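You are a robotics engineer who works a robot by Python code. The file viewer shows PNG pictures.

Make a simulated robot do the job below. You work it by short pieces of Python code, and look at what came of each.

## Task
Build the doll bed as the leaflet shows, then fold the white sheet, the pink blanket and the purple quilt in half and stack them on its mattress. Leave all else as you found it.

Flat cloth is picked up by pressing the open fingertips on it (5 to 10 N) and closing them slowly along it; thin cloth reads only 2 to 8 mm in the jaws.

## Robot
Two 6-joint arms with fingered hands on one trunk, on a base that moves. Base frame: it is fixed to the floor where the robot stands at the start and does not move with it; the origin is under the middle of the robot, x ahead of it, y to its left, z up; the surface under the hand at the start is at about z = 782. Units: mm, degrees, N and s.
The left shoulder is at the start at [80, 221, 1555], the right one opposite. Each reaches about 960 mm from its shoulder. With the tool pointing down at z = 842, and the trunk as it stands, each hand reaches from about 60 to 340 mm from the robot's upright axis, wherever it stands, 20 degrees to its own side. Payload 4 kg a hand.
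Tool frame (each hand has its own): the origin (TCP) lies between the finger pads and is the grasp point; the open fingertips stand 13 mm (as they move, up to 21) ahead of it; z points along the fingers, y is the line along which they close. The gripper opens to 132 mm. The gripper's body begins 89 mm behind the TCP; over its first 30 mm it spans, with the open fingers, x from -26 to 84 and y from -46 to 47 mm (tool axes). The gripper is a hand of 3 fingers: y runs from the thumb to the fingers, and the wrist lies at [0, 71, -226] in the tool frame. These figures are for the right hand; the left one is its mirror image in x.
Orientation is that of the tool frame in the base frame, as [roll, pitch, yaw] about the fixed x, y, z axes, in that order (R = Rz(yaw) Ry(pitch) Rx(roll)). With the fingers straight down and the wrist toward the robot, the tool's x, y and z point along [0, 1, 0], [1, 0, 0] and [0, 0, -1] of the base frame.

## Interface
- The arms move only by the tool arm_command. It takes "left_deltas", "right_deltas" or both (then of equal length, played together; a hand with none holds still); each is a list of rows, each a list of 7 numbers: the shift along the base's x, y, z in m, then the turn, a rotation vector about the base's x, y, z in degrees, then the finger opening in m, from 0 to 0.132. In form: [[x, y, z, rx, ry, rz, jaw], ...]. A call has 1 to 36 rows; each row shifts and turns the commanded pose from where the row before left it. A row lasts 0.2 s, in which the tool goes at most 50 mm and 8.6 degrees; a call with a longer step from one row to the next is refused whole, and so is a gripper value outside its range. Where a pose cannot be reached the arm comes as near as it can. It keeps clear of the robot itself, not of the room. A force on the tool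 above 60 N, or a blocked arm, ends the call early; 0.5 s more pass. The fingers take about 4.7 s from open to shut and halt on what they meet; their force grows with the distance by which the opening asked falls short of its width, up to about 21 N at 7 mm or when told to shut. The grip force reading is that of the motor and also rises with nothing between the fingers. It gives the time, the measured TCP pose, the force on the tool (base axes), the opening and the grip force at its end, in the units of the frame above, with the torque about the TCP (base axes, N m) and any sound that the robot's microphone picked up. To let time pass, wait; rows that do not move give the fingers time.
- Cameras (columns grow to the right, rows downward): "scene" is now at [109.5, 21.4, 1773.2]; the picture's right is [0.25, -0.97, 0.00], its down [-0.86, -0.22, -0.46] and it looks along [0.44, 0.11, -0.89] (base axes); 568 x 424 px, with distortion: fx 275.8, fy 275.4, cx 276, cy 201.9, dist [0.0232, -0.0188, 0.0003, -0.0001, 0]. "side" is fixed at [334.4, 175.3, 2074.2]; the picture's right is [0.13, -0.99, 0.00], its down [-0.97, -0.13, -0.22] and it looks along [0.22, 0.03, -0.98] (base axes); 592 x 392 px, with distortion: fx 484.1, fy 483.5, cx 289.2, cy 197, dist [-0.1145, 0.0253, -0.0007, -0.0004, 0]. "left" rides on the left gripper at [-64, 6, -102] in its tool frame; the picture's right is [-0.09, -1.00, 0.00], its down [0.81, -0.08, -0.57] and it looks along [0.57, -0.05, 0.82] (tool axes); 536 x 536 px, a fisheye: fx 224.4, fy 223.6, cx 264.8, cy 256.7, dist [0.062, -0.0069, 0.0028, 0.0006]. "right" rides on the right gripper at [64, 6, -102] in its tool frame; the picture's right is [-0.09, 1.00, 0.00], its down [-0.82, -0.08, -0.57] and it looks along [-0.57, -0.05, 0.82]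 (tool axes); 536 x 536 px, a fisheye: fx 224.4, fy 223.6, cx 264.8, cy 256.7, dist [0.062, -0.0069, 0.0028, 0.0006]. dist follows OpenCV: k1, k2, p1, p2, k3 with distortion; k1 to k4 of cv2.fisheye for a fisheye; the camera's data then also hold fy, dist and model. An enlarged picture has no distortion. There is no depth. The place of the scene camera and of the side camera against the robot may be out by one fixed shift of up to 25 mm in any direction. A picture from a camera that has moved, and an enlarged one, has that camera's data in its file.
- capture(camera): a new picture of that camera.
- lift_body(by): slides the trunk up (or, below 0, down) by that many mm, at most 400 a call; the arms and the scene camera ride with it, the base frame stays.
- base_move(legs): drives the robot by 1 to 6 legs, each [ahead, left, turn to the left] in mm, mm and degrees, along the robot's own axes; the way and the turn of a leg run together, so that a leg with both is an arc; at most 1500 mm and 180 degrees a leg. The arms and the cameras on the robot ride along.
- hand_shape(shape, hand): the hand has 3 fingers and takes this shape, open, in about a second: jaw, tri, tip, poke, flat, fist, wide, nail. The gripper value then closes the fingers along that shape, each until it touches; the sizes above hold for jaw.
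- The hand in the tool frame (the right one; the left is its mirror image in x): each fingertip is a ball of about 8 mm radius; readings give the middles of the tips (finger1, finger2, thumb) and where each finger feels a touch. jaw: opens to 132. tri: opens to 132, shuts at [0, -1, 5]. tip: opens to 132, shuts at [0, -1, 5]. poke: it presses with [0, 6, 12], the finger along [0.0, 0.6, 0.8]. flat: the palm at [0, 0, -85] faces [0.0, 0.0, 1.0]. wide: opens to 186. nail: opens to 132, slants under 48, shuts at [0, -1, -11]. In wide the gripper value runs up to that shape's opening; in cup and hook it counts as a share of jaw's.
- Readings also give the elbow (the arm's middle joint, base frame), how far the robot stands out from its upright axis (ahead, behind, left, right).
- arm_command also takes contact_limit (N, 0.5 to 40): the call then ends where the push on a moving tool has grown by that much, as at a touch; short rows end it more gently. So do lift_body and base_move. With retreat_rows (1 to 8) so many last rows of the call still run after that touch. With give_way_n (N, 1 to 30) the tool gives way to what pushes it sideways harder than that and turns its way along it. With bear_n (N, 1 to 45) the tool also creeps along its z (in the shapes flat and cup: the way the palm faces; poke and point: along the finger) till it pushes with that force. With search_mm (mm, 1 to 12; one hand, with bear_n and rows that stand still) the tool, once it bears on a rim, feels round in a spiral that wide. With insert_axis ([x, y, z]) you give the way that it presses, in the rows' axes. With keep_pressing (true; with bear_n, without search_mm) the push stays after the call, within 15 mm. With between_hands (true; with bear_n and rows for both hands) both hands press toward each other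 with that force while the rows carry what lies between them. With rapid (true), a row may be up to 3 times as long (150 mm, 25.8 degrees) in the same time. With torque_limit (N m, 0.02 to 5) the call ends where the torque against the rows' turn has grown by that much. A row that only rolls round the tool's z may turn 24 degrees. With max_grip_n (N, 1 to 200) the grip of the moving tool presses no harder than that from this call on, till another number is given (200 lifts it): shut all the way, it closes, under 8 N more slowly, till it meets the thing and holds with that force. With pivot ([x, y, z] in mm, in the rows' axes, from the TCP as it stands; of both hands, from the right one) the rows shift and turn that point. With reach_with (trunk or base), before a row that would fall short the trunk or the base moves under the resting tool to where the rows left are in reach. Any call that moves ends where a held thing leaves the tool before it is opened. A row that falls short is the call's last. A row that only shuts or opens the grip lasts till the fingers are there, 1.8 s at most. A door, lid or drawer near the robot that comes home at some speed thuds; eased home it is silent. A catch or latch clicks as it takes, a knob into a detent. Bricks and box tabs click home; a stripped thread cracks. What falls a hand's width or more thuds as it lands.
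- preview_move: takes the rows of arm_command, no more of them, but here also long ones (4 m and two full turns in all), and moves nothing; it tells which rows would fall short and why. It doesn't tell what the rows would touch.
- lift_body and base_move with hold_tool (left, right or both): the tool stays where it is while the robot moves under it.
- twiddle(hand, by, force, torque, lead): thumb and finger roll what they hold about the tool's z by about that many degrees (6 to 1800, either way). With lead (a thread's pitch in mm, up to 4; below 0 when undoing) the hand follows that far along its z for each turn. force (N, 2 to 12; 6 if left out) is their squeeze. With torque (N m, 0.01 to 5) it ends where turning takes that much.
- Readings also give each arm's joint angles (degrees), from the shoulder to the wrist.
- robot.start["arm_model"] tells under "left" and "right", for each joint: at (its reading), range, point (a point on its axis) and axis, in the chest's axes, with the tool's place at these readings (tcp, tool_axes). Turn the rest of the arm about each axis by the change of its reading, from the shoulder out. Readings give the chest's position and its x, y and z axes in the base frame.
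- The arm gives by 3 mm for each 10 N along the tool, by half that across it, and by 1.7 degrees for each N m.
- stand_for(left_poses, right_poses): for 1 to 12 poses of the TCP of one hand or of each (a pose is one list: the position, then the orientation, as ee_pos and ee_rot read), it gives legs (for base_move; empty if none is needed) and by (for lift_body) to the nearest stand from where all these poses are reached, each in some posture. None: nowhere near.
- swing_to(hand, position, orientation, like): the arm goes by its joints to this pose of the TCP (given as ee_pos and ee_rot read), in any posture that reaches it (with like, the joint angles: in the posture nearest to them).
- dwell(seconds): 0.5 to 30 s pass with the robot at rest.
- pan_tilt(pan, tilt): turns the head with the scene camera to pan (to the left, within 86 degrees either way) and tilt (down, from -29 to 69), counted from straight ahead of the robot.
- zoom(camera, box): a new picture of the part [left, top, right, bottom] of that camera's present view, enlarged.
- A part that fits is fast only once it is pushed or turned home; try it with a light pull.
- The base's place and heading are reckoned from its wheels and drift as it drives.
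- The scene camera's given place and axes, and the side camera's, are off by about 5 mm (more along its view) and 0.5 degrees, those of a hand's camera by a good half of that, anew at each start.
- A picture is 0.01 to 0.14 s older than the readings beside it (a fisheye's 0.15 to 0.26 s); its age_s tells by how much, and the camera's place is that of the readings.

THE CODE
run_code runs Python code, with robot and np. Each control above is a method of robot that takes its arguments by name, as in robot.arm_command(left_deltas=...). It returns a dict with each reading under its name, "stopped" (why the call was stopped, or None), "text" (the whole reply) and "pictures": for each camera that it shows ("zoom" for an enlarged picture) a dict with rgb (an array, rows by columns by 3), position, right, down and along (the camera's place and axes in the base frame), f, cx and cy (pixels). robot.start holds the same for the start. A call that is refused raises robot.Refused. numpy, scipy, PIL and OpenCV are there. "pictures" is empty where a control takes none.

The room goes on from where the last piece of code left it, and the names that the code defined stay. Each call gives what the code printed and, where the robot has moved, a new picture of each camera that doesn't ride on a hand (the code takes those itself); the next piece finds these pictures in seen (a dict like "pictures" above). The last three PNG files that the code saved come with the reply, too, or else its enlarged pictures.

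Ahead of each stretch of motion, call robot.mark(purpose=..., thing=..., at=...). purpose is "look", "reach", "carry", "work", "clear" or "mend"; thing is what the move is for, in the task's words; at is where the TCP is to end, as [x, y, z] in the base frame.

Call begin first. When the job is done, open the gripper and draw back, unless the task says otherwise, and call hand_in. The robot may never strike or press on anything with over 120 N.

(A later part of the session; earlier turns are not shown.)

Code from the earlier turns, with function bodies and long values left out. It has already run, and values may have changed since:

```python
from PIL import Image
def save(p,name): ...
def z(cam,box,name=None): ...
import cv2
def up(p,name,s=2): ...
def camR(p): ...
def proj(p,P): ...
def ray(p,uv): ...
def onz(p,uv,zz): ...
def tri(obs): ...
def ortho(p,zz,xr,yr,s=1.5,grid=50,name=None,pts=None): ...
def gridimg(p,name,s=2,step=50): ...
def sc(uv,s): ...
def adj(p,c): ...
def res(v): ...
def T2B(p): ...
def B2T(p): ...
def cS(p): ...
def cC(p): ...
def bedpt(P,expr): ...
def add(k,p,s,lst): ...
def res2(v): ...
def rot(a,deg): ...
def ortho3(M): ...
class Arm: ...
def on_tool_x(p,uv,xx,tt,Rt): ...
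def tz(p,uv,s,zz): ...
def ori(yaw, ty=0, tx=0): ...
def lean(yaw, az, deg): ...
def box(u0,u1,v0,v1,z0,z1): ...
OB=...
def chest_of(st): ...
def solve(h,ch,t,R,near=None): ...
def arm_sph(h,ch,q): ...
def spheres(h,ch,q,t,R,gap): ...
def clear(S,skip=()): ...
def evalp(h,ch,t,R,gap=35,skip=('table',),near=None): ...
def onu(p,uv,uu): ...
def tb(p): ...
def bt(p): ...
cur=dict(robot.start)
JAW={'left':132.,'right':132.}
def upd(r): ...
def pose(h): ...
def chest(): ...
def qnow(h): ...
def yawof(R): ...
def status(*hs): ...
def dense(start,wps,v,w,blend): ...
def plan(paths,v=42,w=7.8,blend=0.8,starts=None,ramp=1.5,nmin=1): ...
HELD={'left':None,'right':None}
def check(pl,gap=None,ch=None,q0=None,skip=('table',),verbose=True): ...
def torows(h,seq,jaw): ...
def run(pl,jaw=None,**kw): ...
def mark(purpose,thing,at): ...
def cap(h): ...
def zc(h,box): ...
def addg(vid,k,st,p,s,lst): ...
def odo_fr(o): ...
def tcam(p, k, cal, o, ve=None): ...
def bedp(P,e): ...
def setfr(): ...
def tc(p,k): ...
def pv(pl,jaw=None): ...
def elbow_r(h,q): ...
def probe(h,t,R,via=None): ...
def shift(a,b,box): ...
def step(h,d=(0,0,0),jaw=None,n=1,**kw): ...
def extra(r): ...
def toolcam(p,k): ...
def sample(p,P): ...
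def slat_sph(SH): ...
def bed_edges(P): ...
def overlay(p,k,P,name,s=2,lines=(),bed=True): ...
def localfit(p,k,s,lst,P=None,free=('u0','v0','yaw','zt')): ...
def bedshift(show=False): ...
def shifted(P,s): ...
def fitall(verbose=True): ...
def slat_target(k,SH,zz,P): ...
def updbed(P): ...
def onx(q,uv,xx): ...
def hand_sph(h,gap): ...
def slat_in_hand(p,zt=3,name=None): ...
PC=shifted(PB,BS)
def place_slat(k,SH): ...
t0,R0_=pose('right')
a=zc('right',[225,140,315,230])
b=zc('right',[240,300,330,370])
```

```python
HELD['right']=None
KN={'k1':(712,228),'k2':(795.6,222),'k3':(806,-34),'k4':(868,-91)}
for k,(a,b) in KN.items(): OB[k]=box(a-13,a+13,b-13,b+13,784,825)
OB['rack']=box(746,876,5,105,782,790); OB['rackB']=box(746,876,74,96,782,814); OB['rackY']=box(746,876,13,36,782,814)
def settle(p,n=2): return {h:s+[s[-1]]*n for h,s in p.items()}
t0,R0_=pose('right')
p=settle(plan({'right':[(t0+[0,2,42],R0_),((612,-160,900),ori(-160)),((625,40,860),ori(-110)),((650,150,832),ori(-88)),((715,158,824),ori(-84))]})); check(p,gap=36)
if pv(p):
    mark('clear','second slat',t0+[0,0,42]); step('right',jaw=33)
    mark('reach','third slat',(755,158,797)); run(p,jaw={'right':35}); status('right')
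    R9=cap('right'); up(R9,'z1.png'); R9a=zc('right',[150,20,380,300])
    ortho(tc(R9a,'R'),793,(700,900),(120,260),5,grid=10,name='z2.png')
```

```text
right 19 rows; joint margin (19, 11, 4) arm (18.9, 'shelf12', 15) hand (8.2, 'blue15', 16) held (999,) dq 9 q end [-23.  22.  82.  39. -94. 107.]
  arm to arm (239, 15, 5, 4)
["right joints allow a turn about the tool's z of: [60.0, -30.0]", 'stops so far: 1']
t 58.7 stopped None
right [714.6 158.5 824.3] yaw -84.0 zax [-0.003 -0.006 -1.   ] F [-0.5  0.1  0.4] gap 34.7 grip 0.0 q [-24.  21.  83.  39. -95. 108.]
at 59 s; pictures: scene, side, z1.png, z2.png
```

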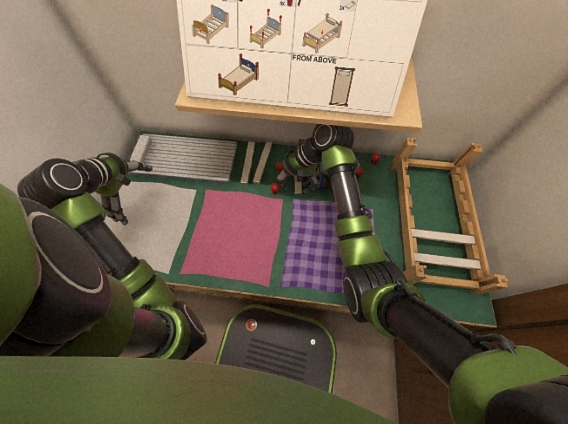

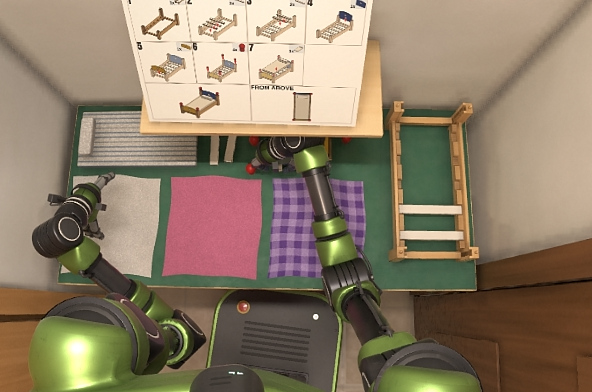

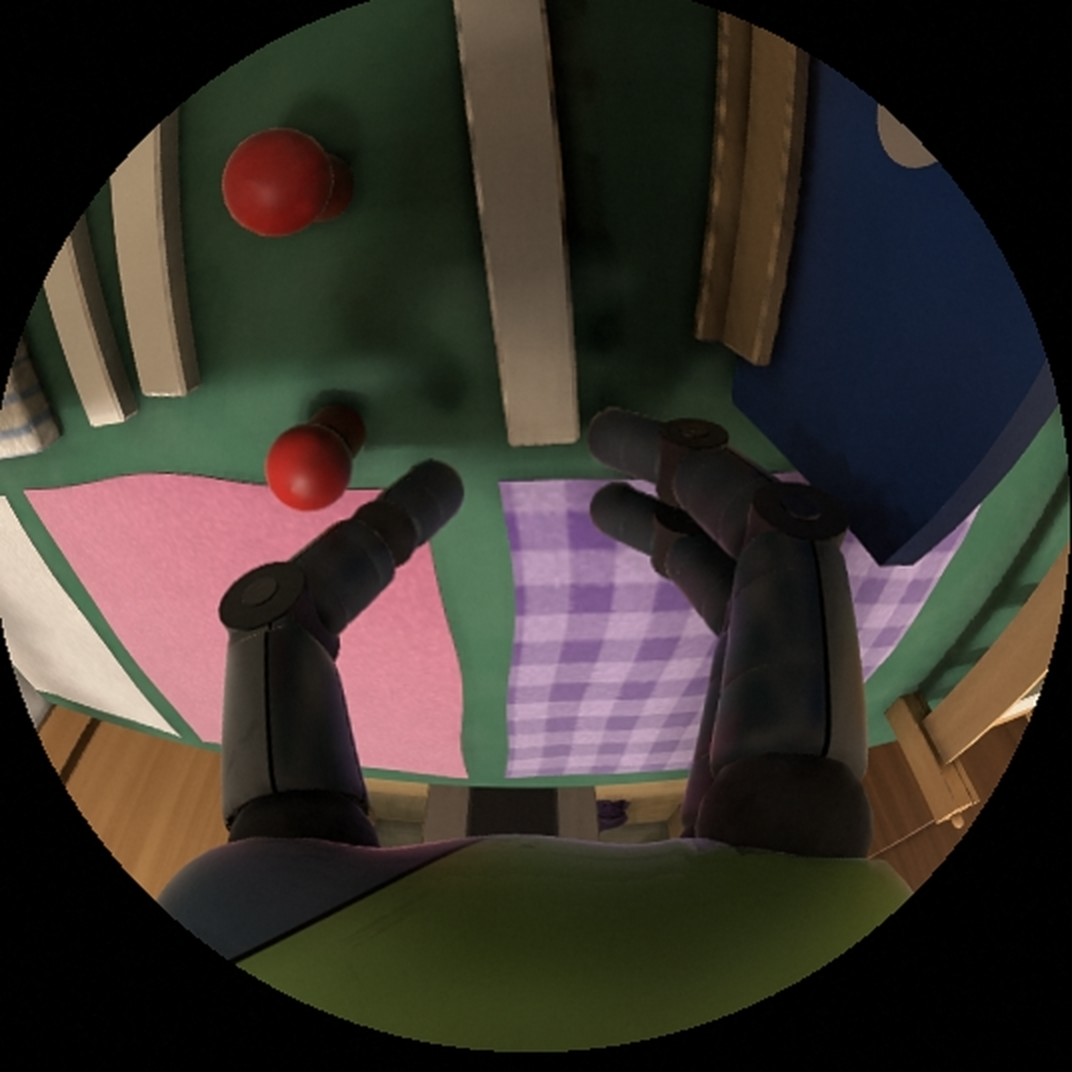

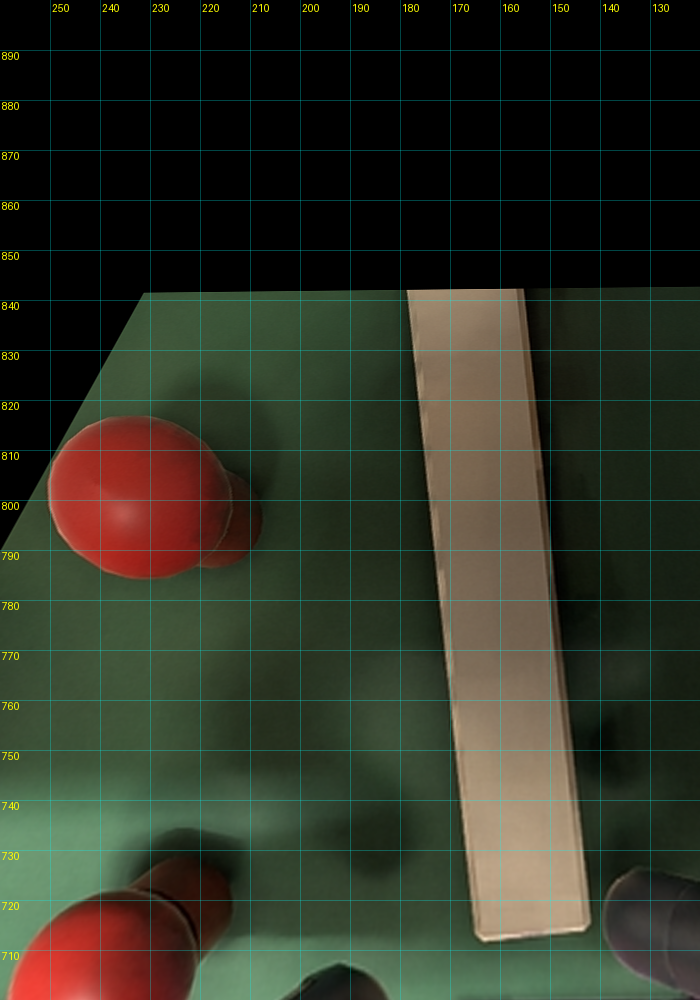

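```python
R9b=zc('right',[10,130,200,270])
def grab_slat(t,yaw,via=None):
    R=ori(yaw); p=plan({'right':(via or [])+[((t[0],t[1],802.5),R)]},v=25); check(p,gap=35)
    run(p)
    run(plan({'right':[((t[0],t[1],792),R)]},v=2.5,ramp=.5),contact_limit=3); status('right')
    if not cur['stopped'] or pose('right')[0][2]>799: print('no proper touch'); return None
    r=upd(robot.arm_command(right_deltas=[[0,0,.0008,0,0,0,.008],[0,0,0,0,0,0,.008]],max_grip_n=14)); JAW['right']=8; status('right'); print(extra(r),cur['right_fingertips'])
    a=zc('right',[100,20,420,410]); return slat_in_hand(a,zt=3,name='z1.png')
SH=grab_slat((757,159),-84,via=[((750,158.5,815),ori(-84))])
up(cap('right'),'z2.png')
```

```text
right 4 rows; joint margin (21, 0, 4) arm (21.6, 'shelf12', 0) hand (6.5, 'blue21', 1) held (999,) dq 5 q end [-22.  28.  68.  39. -89. 101.]
  arm to arm (241, 0, 5, 4)
["right joints allow a turn about the tool's z of: [60.0, -50.0]", 'stops so far: 1']
["right joints allow a turn about the tool's z of: [60.0, -60.0]", 'stops so far: 1', "stopped in row 5 (right hand): the force on the tool changed by as much as was asked; the commanded pose now lies on the row's line, as far along as the tool got"]
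t 61.5 stopped stopped in row 5 (right hand): the force on the tool changed by as much as was asked; the commanded pose now lies on the row's line, as far along as the tool got
right [757.4 158.7 796.6] yaw -83.6 zax [-0.     0.002 -1.   ] F [-0.4  0.   1.1] gap 36.0 grip 0.1 q [-22.  28.  69.  40. -89. 101.]
t 63.1 stopped None
right [757.4 158.9 797.3] yaw -83.6 zax [ 0.002  0.002 -1.   ] F [-0.1 -0.5  0.3] gap 20.8 grip 14.4 q [-22.  28.  69.  40. -89. 101.]
['right_touch: [[11.5, 12.1, 5.6], [-11.1, 11.4, 3.9], [0.2, -10.7, 3.3]]'] [[12.2, 18.1, 4.6], [-11.4, 17.0, 4.3], [0.0, -17.2, 2.6]]
ends -46.6 123.6 len 170.2 width 21.6 centre 38.5 -1.4 angle 0.47
at 63 s; pictures: scene, side, z1.png, z2.png
```

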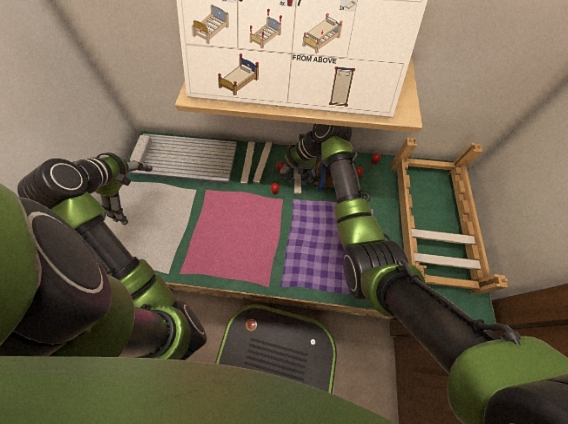

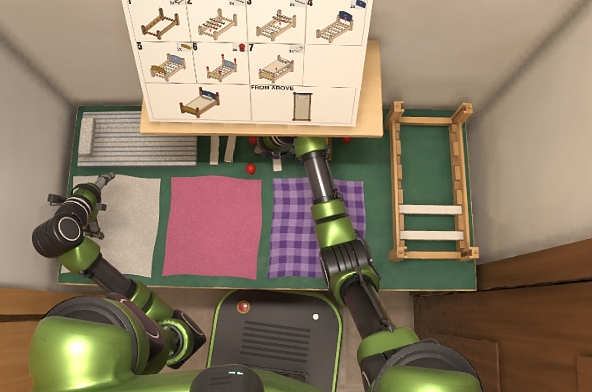

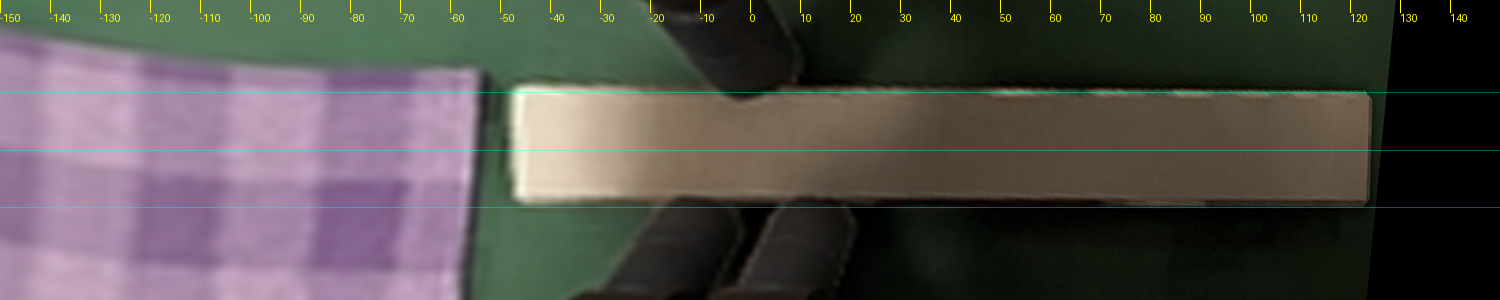

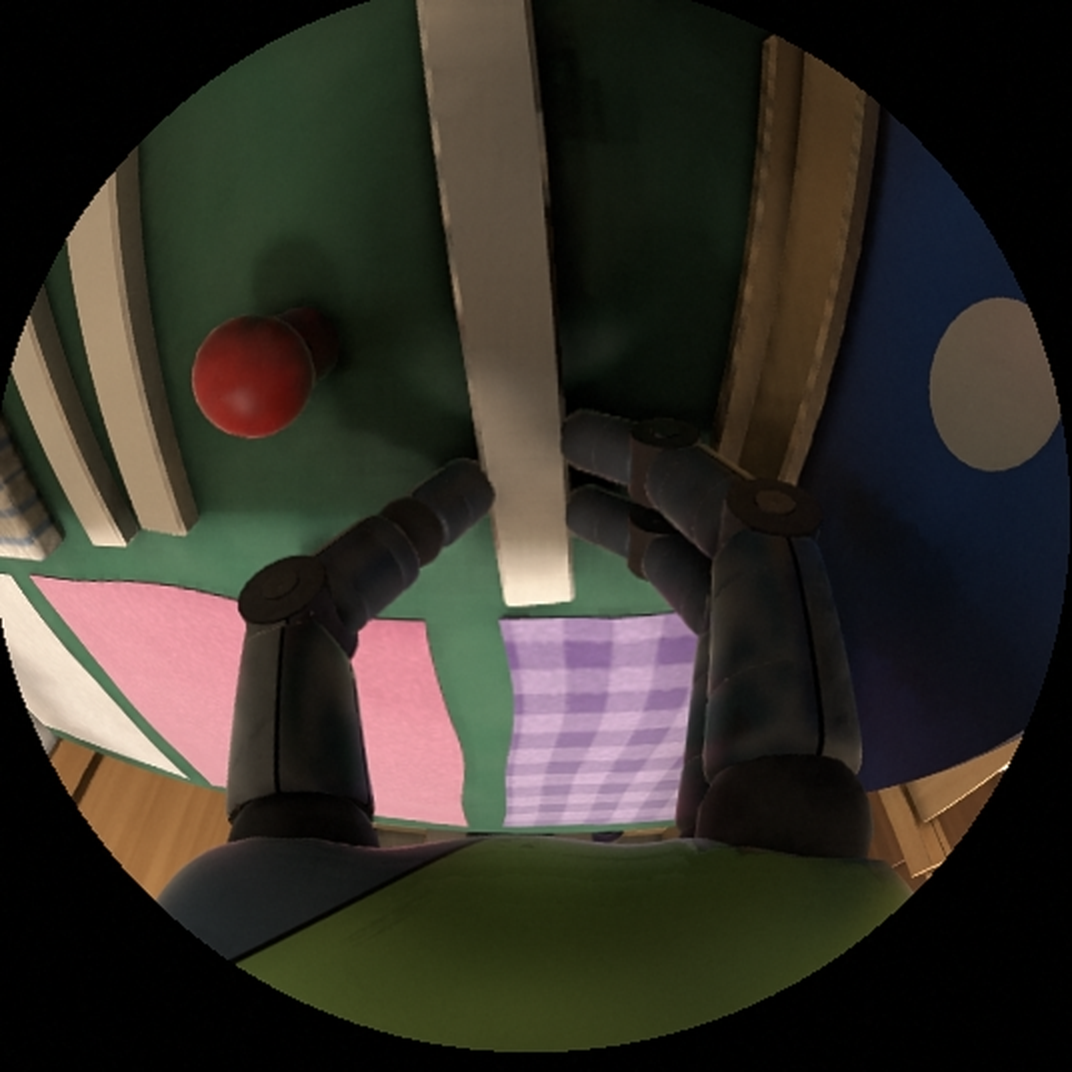

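```python
R10=zc('right',[10,130,200,290])
def carry_slat(k,SH,out,thing):
    HELD['right']=slat_sph(SH); t,R=slat_target(k,SH,868,PC); t0,R0_=pose('right')
    p=settle(plan({'right':[(t0+[-3,0,20],R0_)]+out+[((t[0]-6,t[1]+25,886),R),(t,R)]})); check(p)
    return p
p=carry_slat(3,SH,[((730,156,826),ori(-84)),((600,146,836),ori(-88)),((585,20,872),ori(-125)),((620,-110,886),ori(-165))],'third slat')
def go_slat(p,k,SH,thing):
    if pv(p):
        mark('carry',thing,slat_target(k,SH,841,PC)[0]); run(p); status('right')
        a=zc('right',[100,20,420,410]); overlay(a,'R',PC,'z2.png'); return slat_in_hand(a,name='z1.png')
SH=go_slat(p,3,SH,'third slat')
```

```text
right 21 rows; joint margin (11, 16, 5) arm (15.9, 'shelf12', 2) hand (9.1, 'blue15', 1) held (6.0, 'railR21', 18) dq 10 q end [ 16.   6. 112.  15. -80. 159.]
  arm to arm (239, 2, 5, 4)
["right joints allow a turn about the tool's z of: [10.0, -70.0]", 'stops so far: 1']
t 67.9 stopped None
right [ 665.7 -211.7  868.7] yaw -179.2 zax [-0.003 -0.004 -1.   ] F [-0.4  0.3  0.2] gap 20.8 grip 13.4 q [ 16.   6. 112.  15. -81. 159.]
ends -47.8 123.0 len 170.8 width 23.2 centre 37.6 -0.1 angle 0.27
at 68 s; pictures: scene, side, z2.png, z1.png
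```

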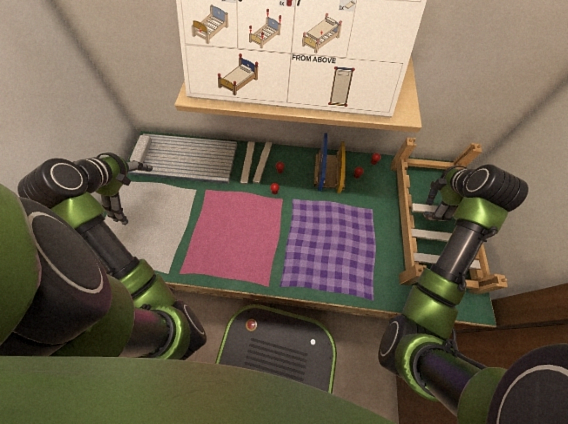

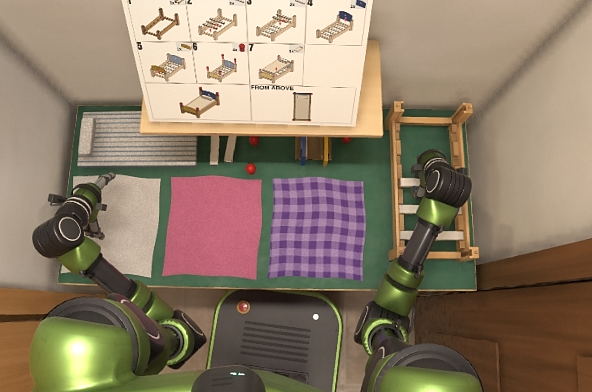

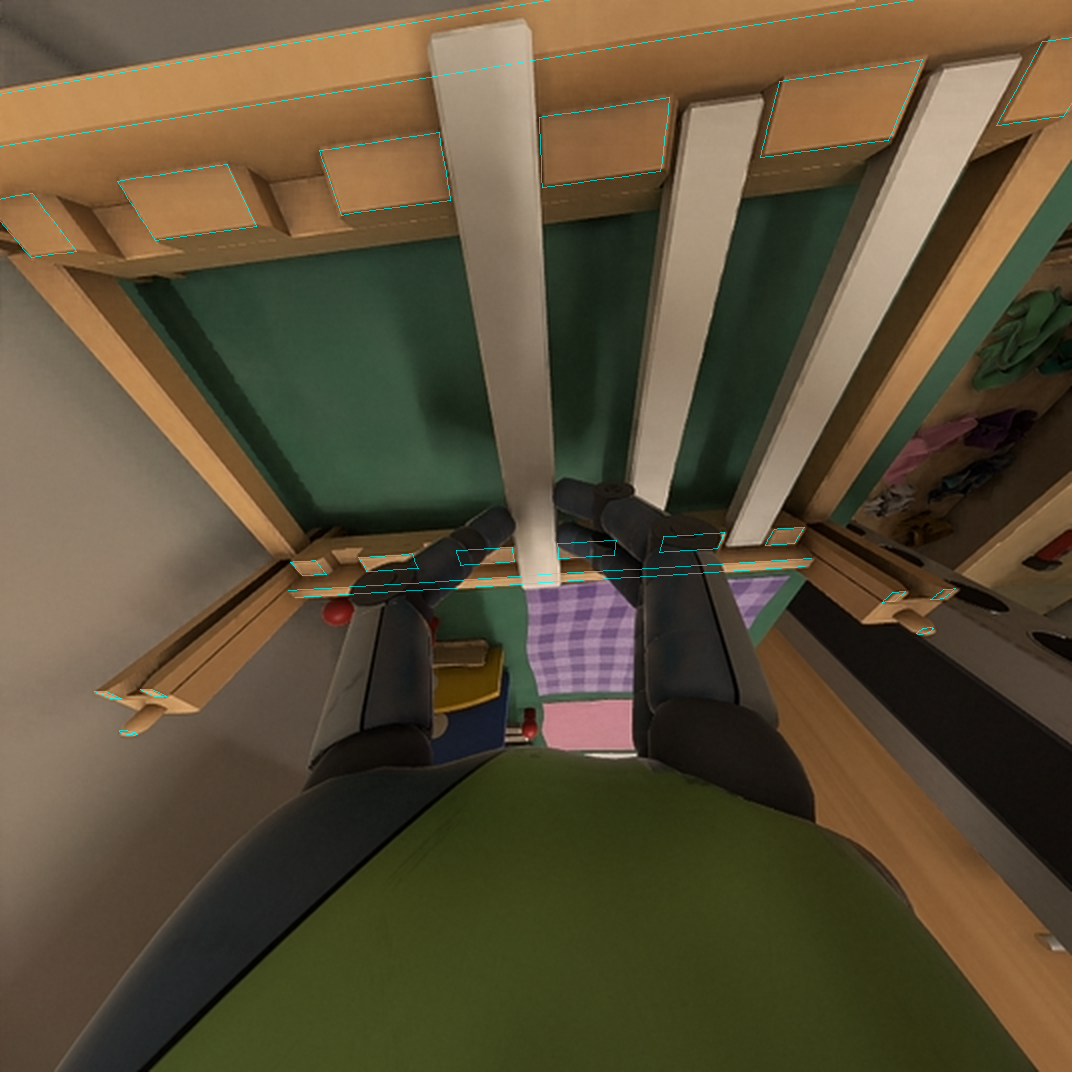

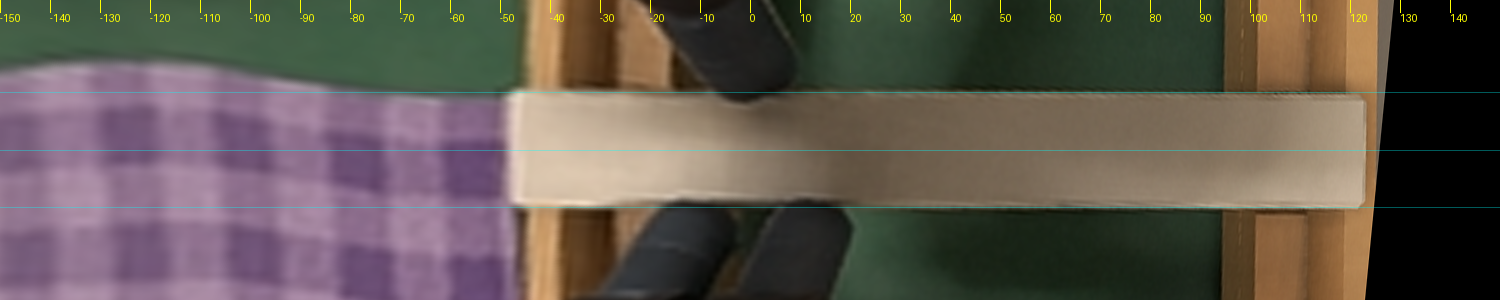

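```python
def place_slat(k,SH):
    t,R=slat_target(k,SH,862,PC); t[0]-=.4
    run(plan({'right':[(t,R),((t[0],t[1],836),R)]},v=4.5,ramp=.5,blend=.3),contact_limit=5); status('right'); print(t.round(1))
place_slat(3,SH)
up(zc('right',[100,20,420,410]),'z1.png')
```

```text
["right joints allow a turn about the tool's z of: [10.0, -70.0]", 'stops so far: 1', "stopped in row 8 (right hand): the force on the tool changed by as much as was asked; the commanded pose now lies on the row's line, as far along as the tool got"]
t 70.3 stopped stopped in row 8 (right hand): the force on the tool changed by as much as was asked; the commanded pose now lies on the row's line, as far along as the tool got
right [ 667.9 -210.3  840.8] yaw -179.8 zax [ 0.003  0.005 -1.   ] F [-0.1  0.3  0.9] gap 21.1 grip 13.7 q [ 16.   4. 109.  15. -76. 158.]
[ 667.7 -211.2  862. ]
at 70 s; pictures: scene, side, z1.png
```

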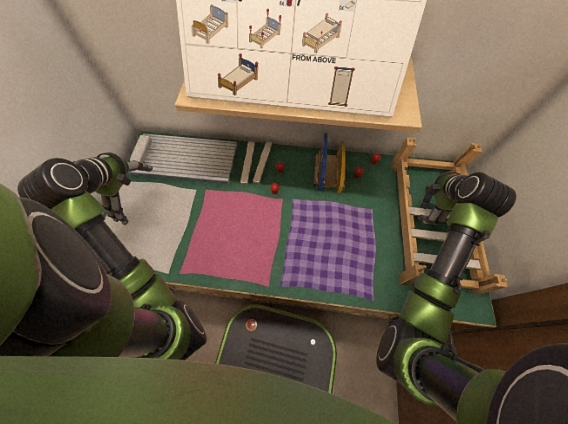

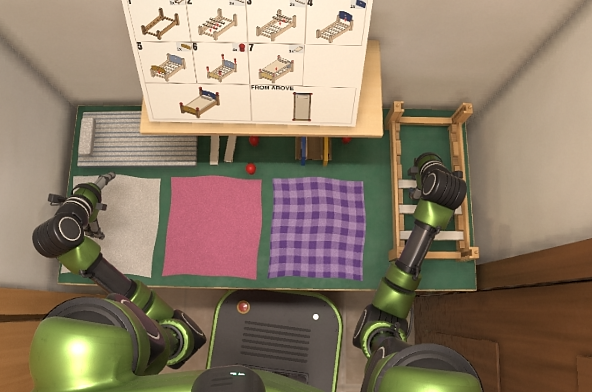

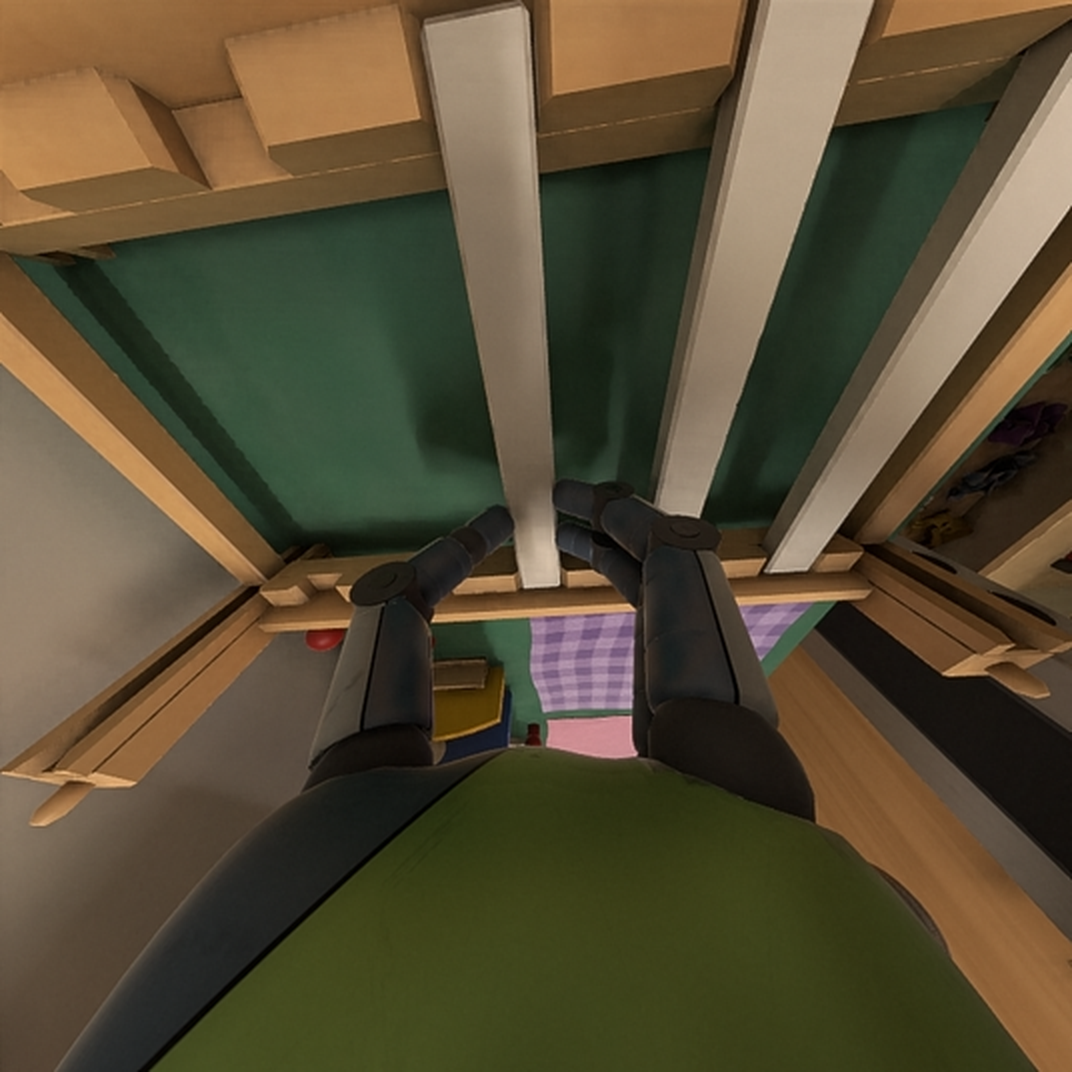

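```python
a=ortho(tc(R9b,'R'),793,(700,860),(200,400),4,grid=10); b=ortho(tc(R10,'R'),793,(700,860),(200,400),4,grid=10)
Image.fromarray(np.hstack([np.array(a),np.array(b)])).save('z1.png')
def ball(p,uv0,k='R'):
    # centre ray and angular radius of a red ball from its outline
    q=tc(p,k); f=p['rgb'].astype(float); m=((f[...,0]>2.2*f[...,1])&(f[...,0]>2.2*f[...,2])&(f[...,0]>18)).astype('uint8')
    m=cv2.morphologyEx(m,cv2.MORPH_CLOSE,np.ones((3,3),'uint8')); cs,_=cv2.findContours(m,cv2.RETR_EXTERNAL,cv2.CHAIN_APPROX_NONE)
    c=max(cs,key=lambda c:cv2.pointPolygonTest(c,(float(uv0[0]),float(uv0[1])),True))[:,0].astype(float)
    D=np.array([ray(q,x) for x in c]); rng=np.random.default_rng(0); best=None; tol=0.9/p['f']
    for i in range(600):
        s=D[rng.choice(len(D),3,replace=False)]
        try: n=np.linalg.solve(s,np.ones(3))
        except Exception: continue
        L=np.linalg.norm(n)
        if L<=1: continue
        e=np.abs(np.arccos(np.clip(D@n/L,-1,1))-np.arccos(1/L))<tol
        if best is None or e.sum()>best.sum(): best=e
    n=np.linalg.lstsq(D[best],np.ones(best.sum()),rcond=None)[0]; L=np.linalg.norm(n)
    return q['position'],n/L,np.arccos(1/L)+.5/p['f']*0.8,best.mean()
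def tri_rays(rs):
    A=np.zeros((3,3)); b=np.zeros(3)
    for o,d,*_ in rs: M=np.eye(3)-np.outer(d,d); A+=M; b+=M@o
    X=np.linalg.solve(A,b); return X.round(1),[round(float(np.linalg.norm(X-o)*np.sin(a)),2) for o,d,a,_ in rs]
r1=ball(R9b,proj(tc(R9b,'R'),[714,226,811])); r2=ball(R10,proj(tc(R10,'R'),[797,219,811])); r3=ball(R9,proj(tc(R9,'R'),[797,219,811]))
print(tri_rays([r2,r3]))
for o,d,a,f in (r1,r2,r3): print((o+d*13.9/np.sin(a)).round(1),(o+d*(811-o[2])/d[2]).round(1),f)
```

```text
(array([796.7, 219.3, 814.8]), [12.68, 12.83])
[711.  231.8 805.5] [714.1 228.5 811. ] 0.9664429530201343
[794.3 225.  806.5] [795.6 221.8 811. ] 0.7833333333333333
[798.2 224.5 805.5] [797.4 221.5 811. ] 0.7852760736196319
at 70 s; pictures: z1.png
```

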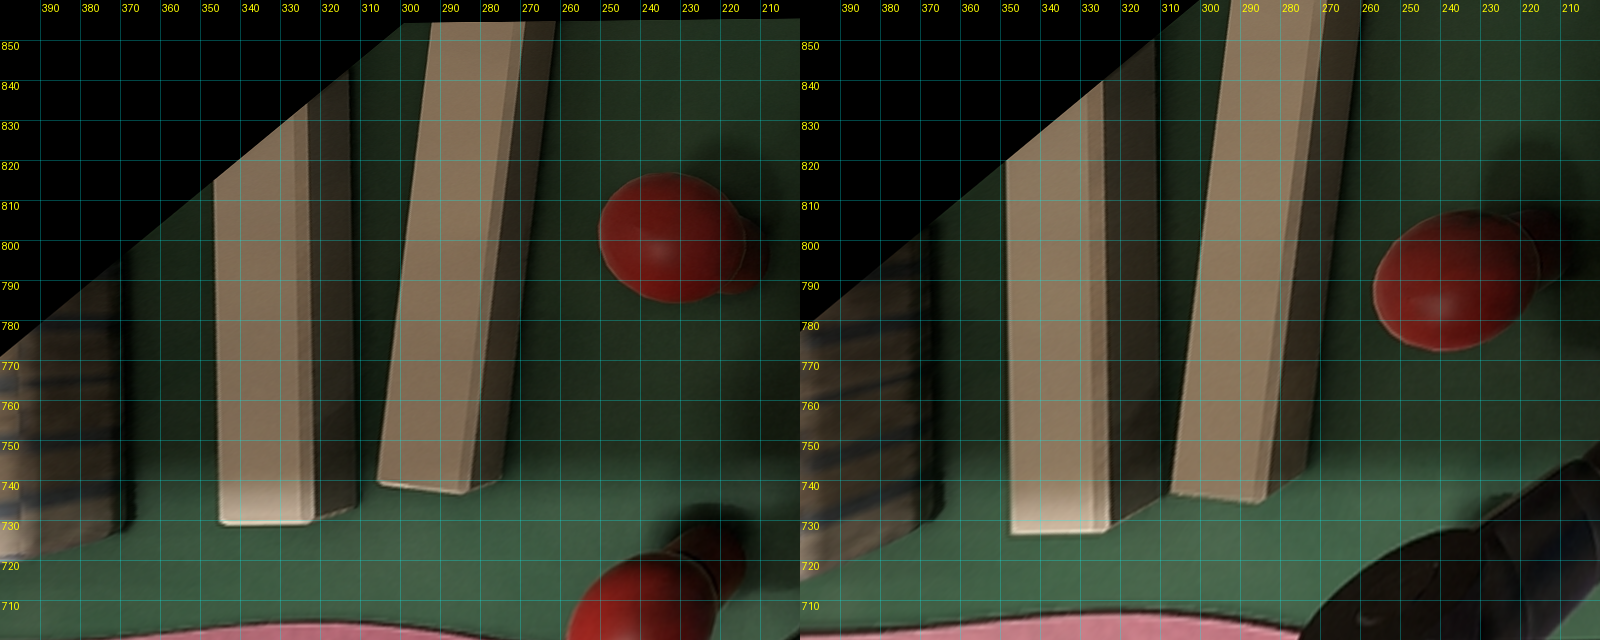

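```python
HELD['right']=None
KN.update(k1=(715.5,227),k2=(796.7,220))
for k,(a,b) in KN.items(): OB[k]=box(a-11,a+11,b-11,b+11,784,826)
OB['matt']=box(722,884,378,718,784,804); OB['pillow']=box(742,852,668,708,784,832)
t0,R0_=pose('right')
p=settle(plan({'right':[(t0+[-3,3,42],R0_),((640,-90,892),ori(-160)),((625,130,865),ori(-118)),((665,290,832),ori(-98)),((745,291,822),ori(-96.5))]})); check(p,gap=33)
if pv(p):
    mark('clear','third slat',t0+[0,0,42]); step('right',jaw=33)
    mark('reach','fourth slat',(775,288,797)); run(p,jaw={'right':29}); status('right')
    R11=zc('right',[100,20,400,320]); up(R11,'z1.png')
    ortho(tc(R11,'R'),794,(700,900),(210,390),5,grid=10,name='z2.png')
```

```text
right 19 rows; joint margin (12, 1, 5) arm (20.2, 'shelf12', 14) hand (12.3, 'k119', 16) held (999,) dq 10 q end [-36.  33.  63.  33. -74. 123.]
  arm to arm (194, 14, 5, 4)
["right joints allow a turn about the tool's z of: [40.0, -70.0]", 'stops so far: 1']
t 76.1 stopped None
right [744.6 291.9 821.2] yaw -96.5 zax [ 0.003 -0.004 -1.   ] F [-0.1  0.1 -0.1] gap 29.4 grip 0.1 q [-36.  32.  66.  33. -74. 123.]
at 76 s; pictures: scene, side, z1.png, z2.png
```

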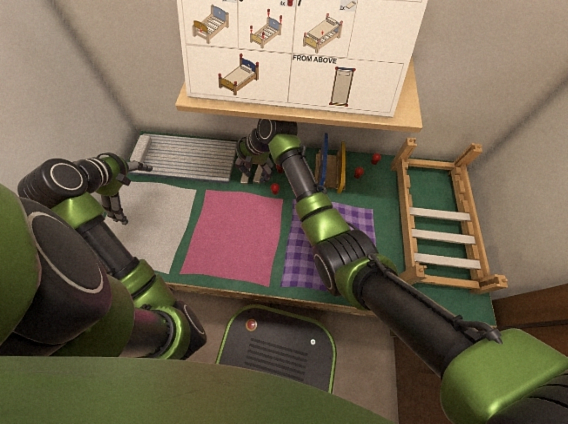

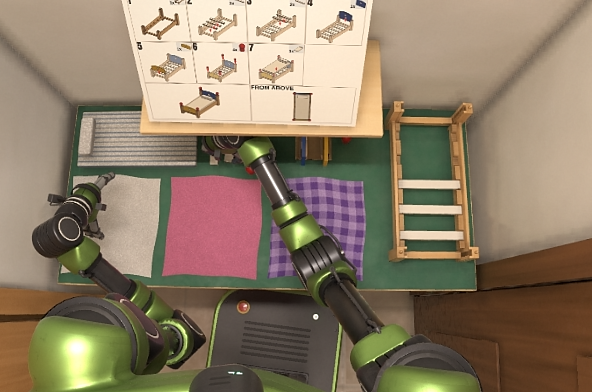

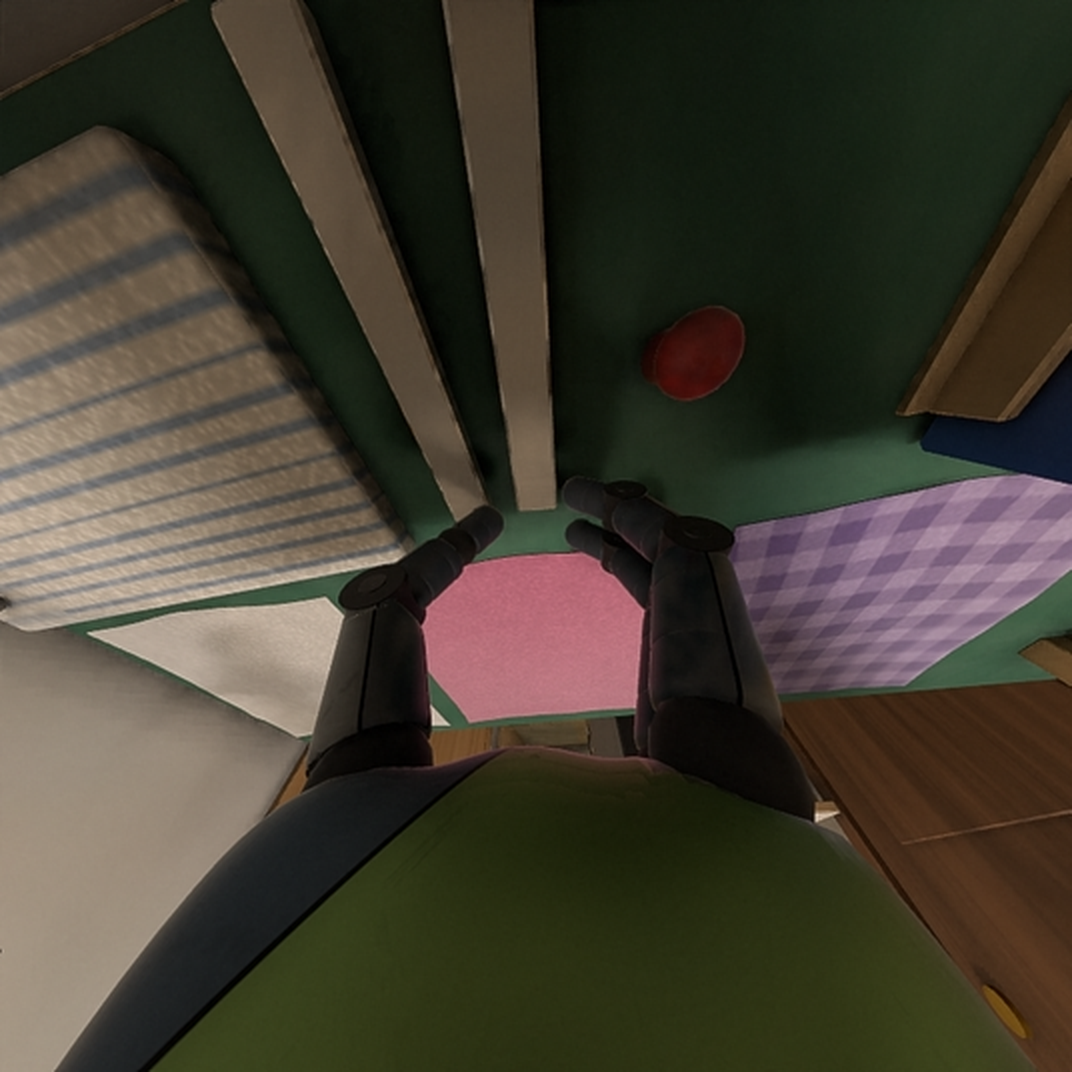

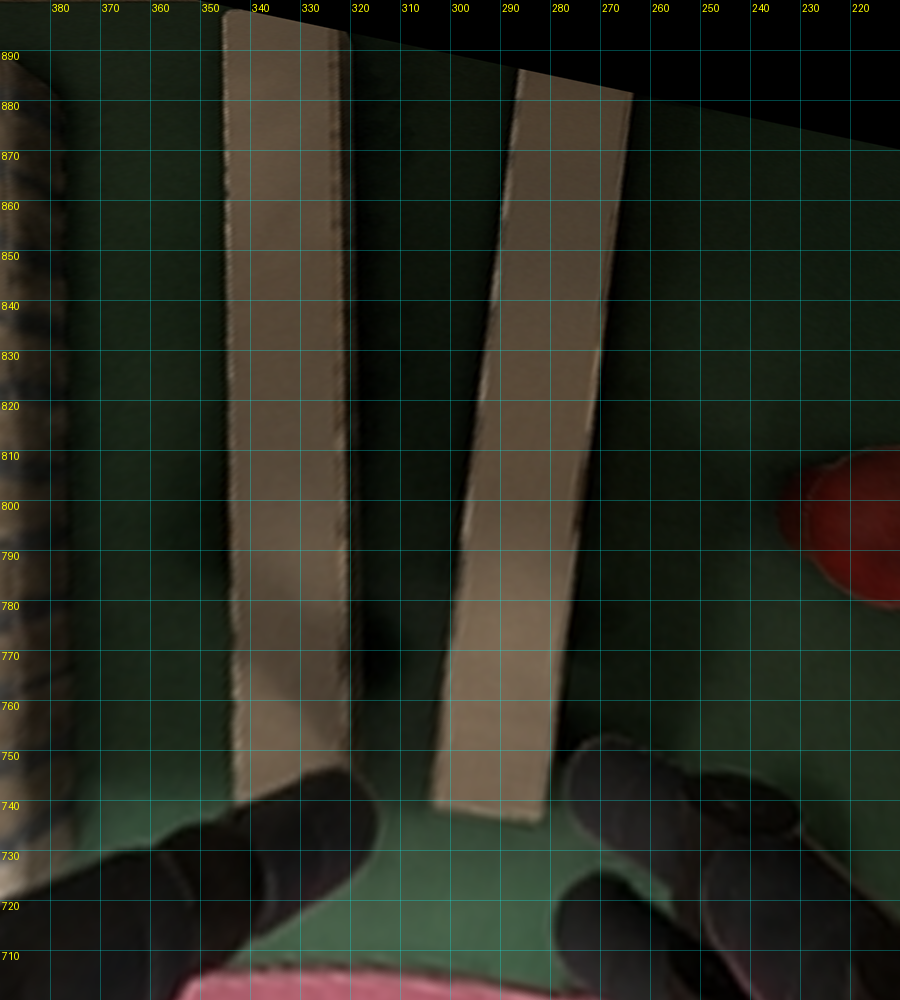

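```python
def grab_slat(t,yaw,via=None,gap=35):
    R=ori(yaw); p=plan({'right':(via or [])+[((t[0],t[1],806),R)]},v=25); check(p,gap=gap)
    run(p)
    run(plan({'right':[((t[0],t[1],803),R),((t[0],t[1],792),R)]},v=3,ramp=.5,blend=.2),contact_limit=3); status('right')
    if not cur['stopped'] or pose('right')[0][2]>799: print('no proper touch'); return None
    r=upd(robot.arm_command(right_deltas=[[0,0,.0008,0,0,0,.008],[0,0,0,0,0,0,.008]],max_grip_n=14)); JAW['right']=8; status('right'); print(extra(r),cur['right_fingertips'])
    a=zc('right',[100,20,420,410])
    try: return slat_in_hand(a,zt=3,name='z1.png')
    except Exception as e: print(e)
SH=grab_slat((776,286.9),-97,via=[((772,287.4,815),ori(-97))],gap=29)
up(cap('right'),'z2.png')
```

```text
right 4 rows; joint margin (42, 0, 4) arm (25.4, 'shelf12', 0) hand (6.0, 'k214', 3) held (999,) dq 5 q end [-34.  38.  52.  35. -69. 118.]
  arm to arm (205, 0, 5, 4)
["right joints allow a turn about the tool's z of: [40.0, -40.0]", 'stops so far: 1']
["right joints allow a turn about the tool's z of: [40.0, -40.0]", 'stops so far: 1', "stopped in row 6 (right hand): the force on the tool changed by as much as was asked; the commanded pose now lies on the row's line, as far along as the tool got"]
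t 79.2 stopped stopped in row 6 (right hand): the force on the tool changed by as much as was asked; the commanded pose now lies on the row's line, as far along as the tool got
right [776.3 287.3 797.2] yaw -97.0 zax [-0.    -0.003 -1.   ] F [0.3 0.2 1. ] gap 29.4 grip 0.0 q [-34.  38.  52.  35. -68. 117.]
t 80.2 stopped None
right [775.4 286.8 797.1] yaw -97.0 zax [-0.001 -0.005 -1.   ] F [ 0.1 -0.3  0.3] gap 22.0 grip 14.7 q [-34.  38.  52.  34. -69. 118.]
['right_touch: [[10.8, 11.8, 4.0], [-11.9, 12.4, 3.3], [-0.8, -9.9, 3.0]]'] [[11.7, 17.4, 5.8], [-12.0, 18.2, 5.3], [-0.1, -17.0, 2.5]]
ends -41.0 125.8 len 166.8 width 22.2 centre 42.4 -1.2 angle -0.55
at 80 s; pictures: scene, side, z1.png, z2.png
```

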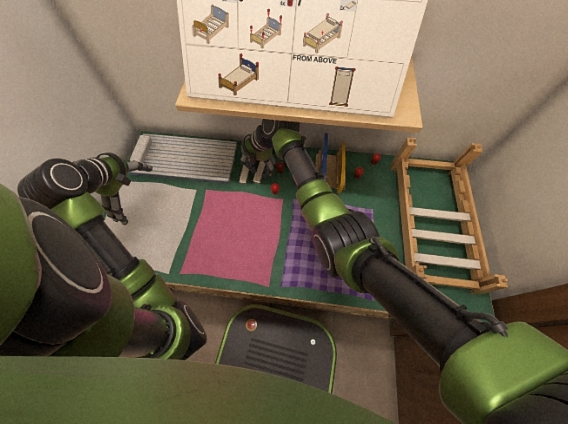

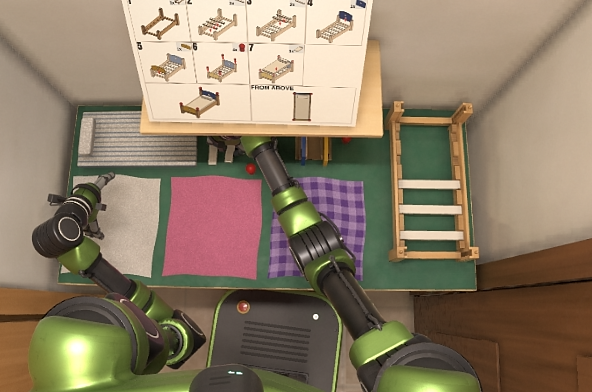

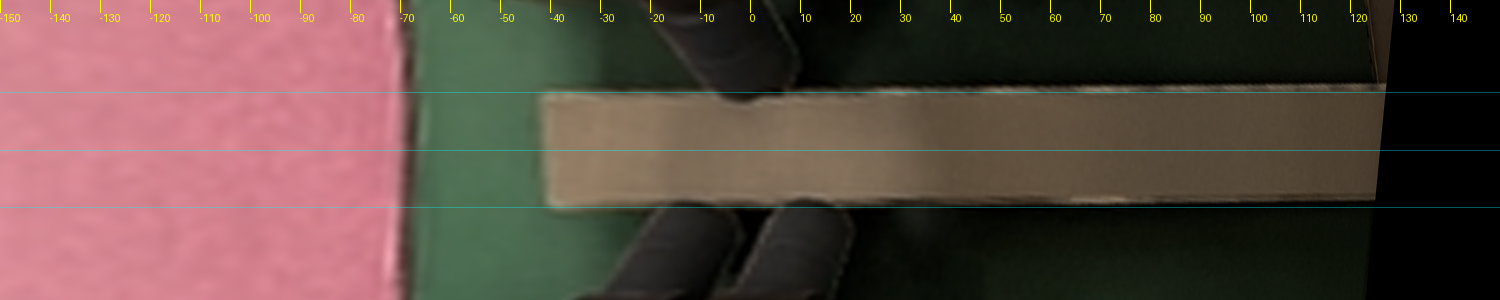

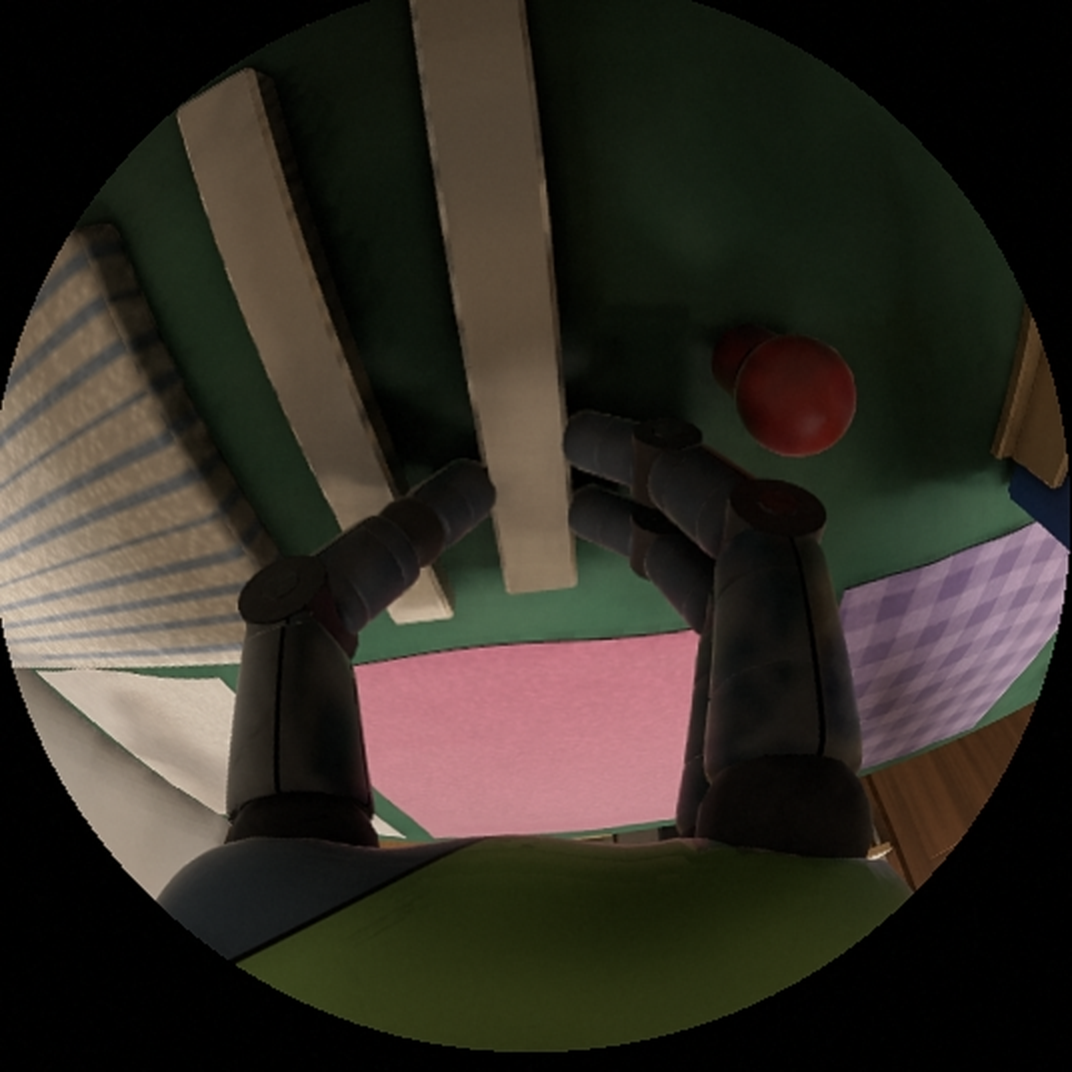

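```python
R12=zc('right',[340,140,460,260])
SH=(43.8,-0.6,-0.55)
p=carry_slat(4,SH,[((750,290,824),ori(-97)),((620,295,840),ori(-99)),((575,160,880),ori(-122)),((600,-20,892),ori(-150)),((680,-140,892),ori(-173))],'fourth slat')
def go_slat(p,k,SH,thing):
    if pv(p):
        mark('carry',thing,slat_target(k,SH,841,PC)[0]); run(p); status('right')
        a=zc('right',[100,20,420,410]); overlay(a,'R',PC,'z2.png'); return slat_in_hand(a,name='z1.png')
```

```text
right 22 rows; joint margin (7, 17, 5) arm (17.1, 'shelf12', 2) hand (10.7, 'k214', 0) held (5.9, 'railL1', 19) dq 11 q end [ 12.  15. 100.  12. -76. 163.]
  arm to arm (192, 3, 5, 4)
at 80 s; pictures: 175_zoom.png
```

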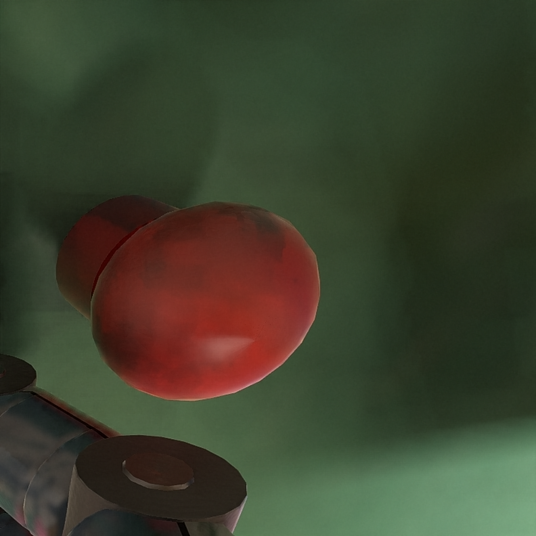

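```python
SH2=go_slat(p,4,SH,'fourth slat')
```

```text
["right joints allow a turn about the tool's z of: [0.0, -80.0]", 'stops so far: 1']
t 85.0 stopped None
right [ 736.6 -205.3  869.1] yaw 179.9 zax [ 0.003 -0.    -1.   ] F [ 0.1 -0.   0.3] gap 22.0 grip 13.5 q [ 12.  15. 100.  12. -77. 163.]
ends -42.4 125.8 len 168.2 width 23.0 centre 41.7 0.0 angle -0.28
at 85 s; pictures: scene, side, z2.png, z1.png
```

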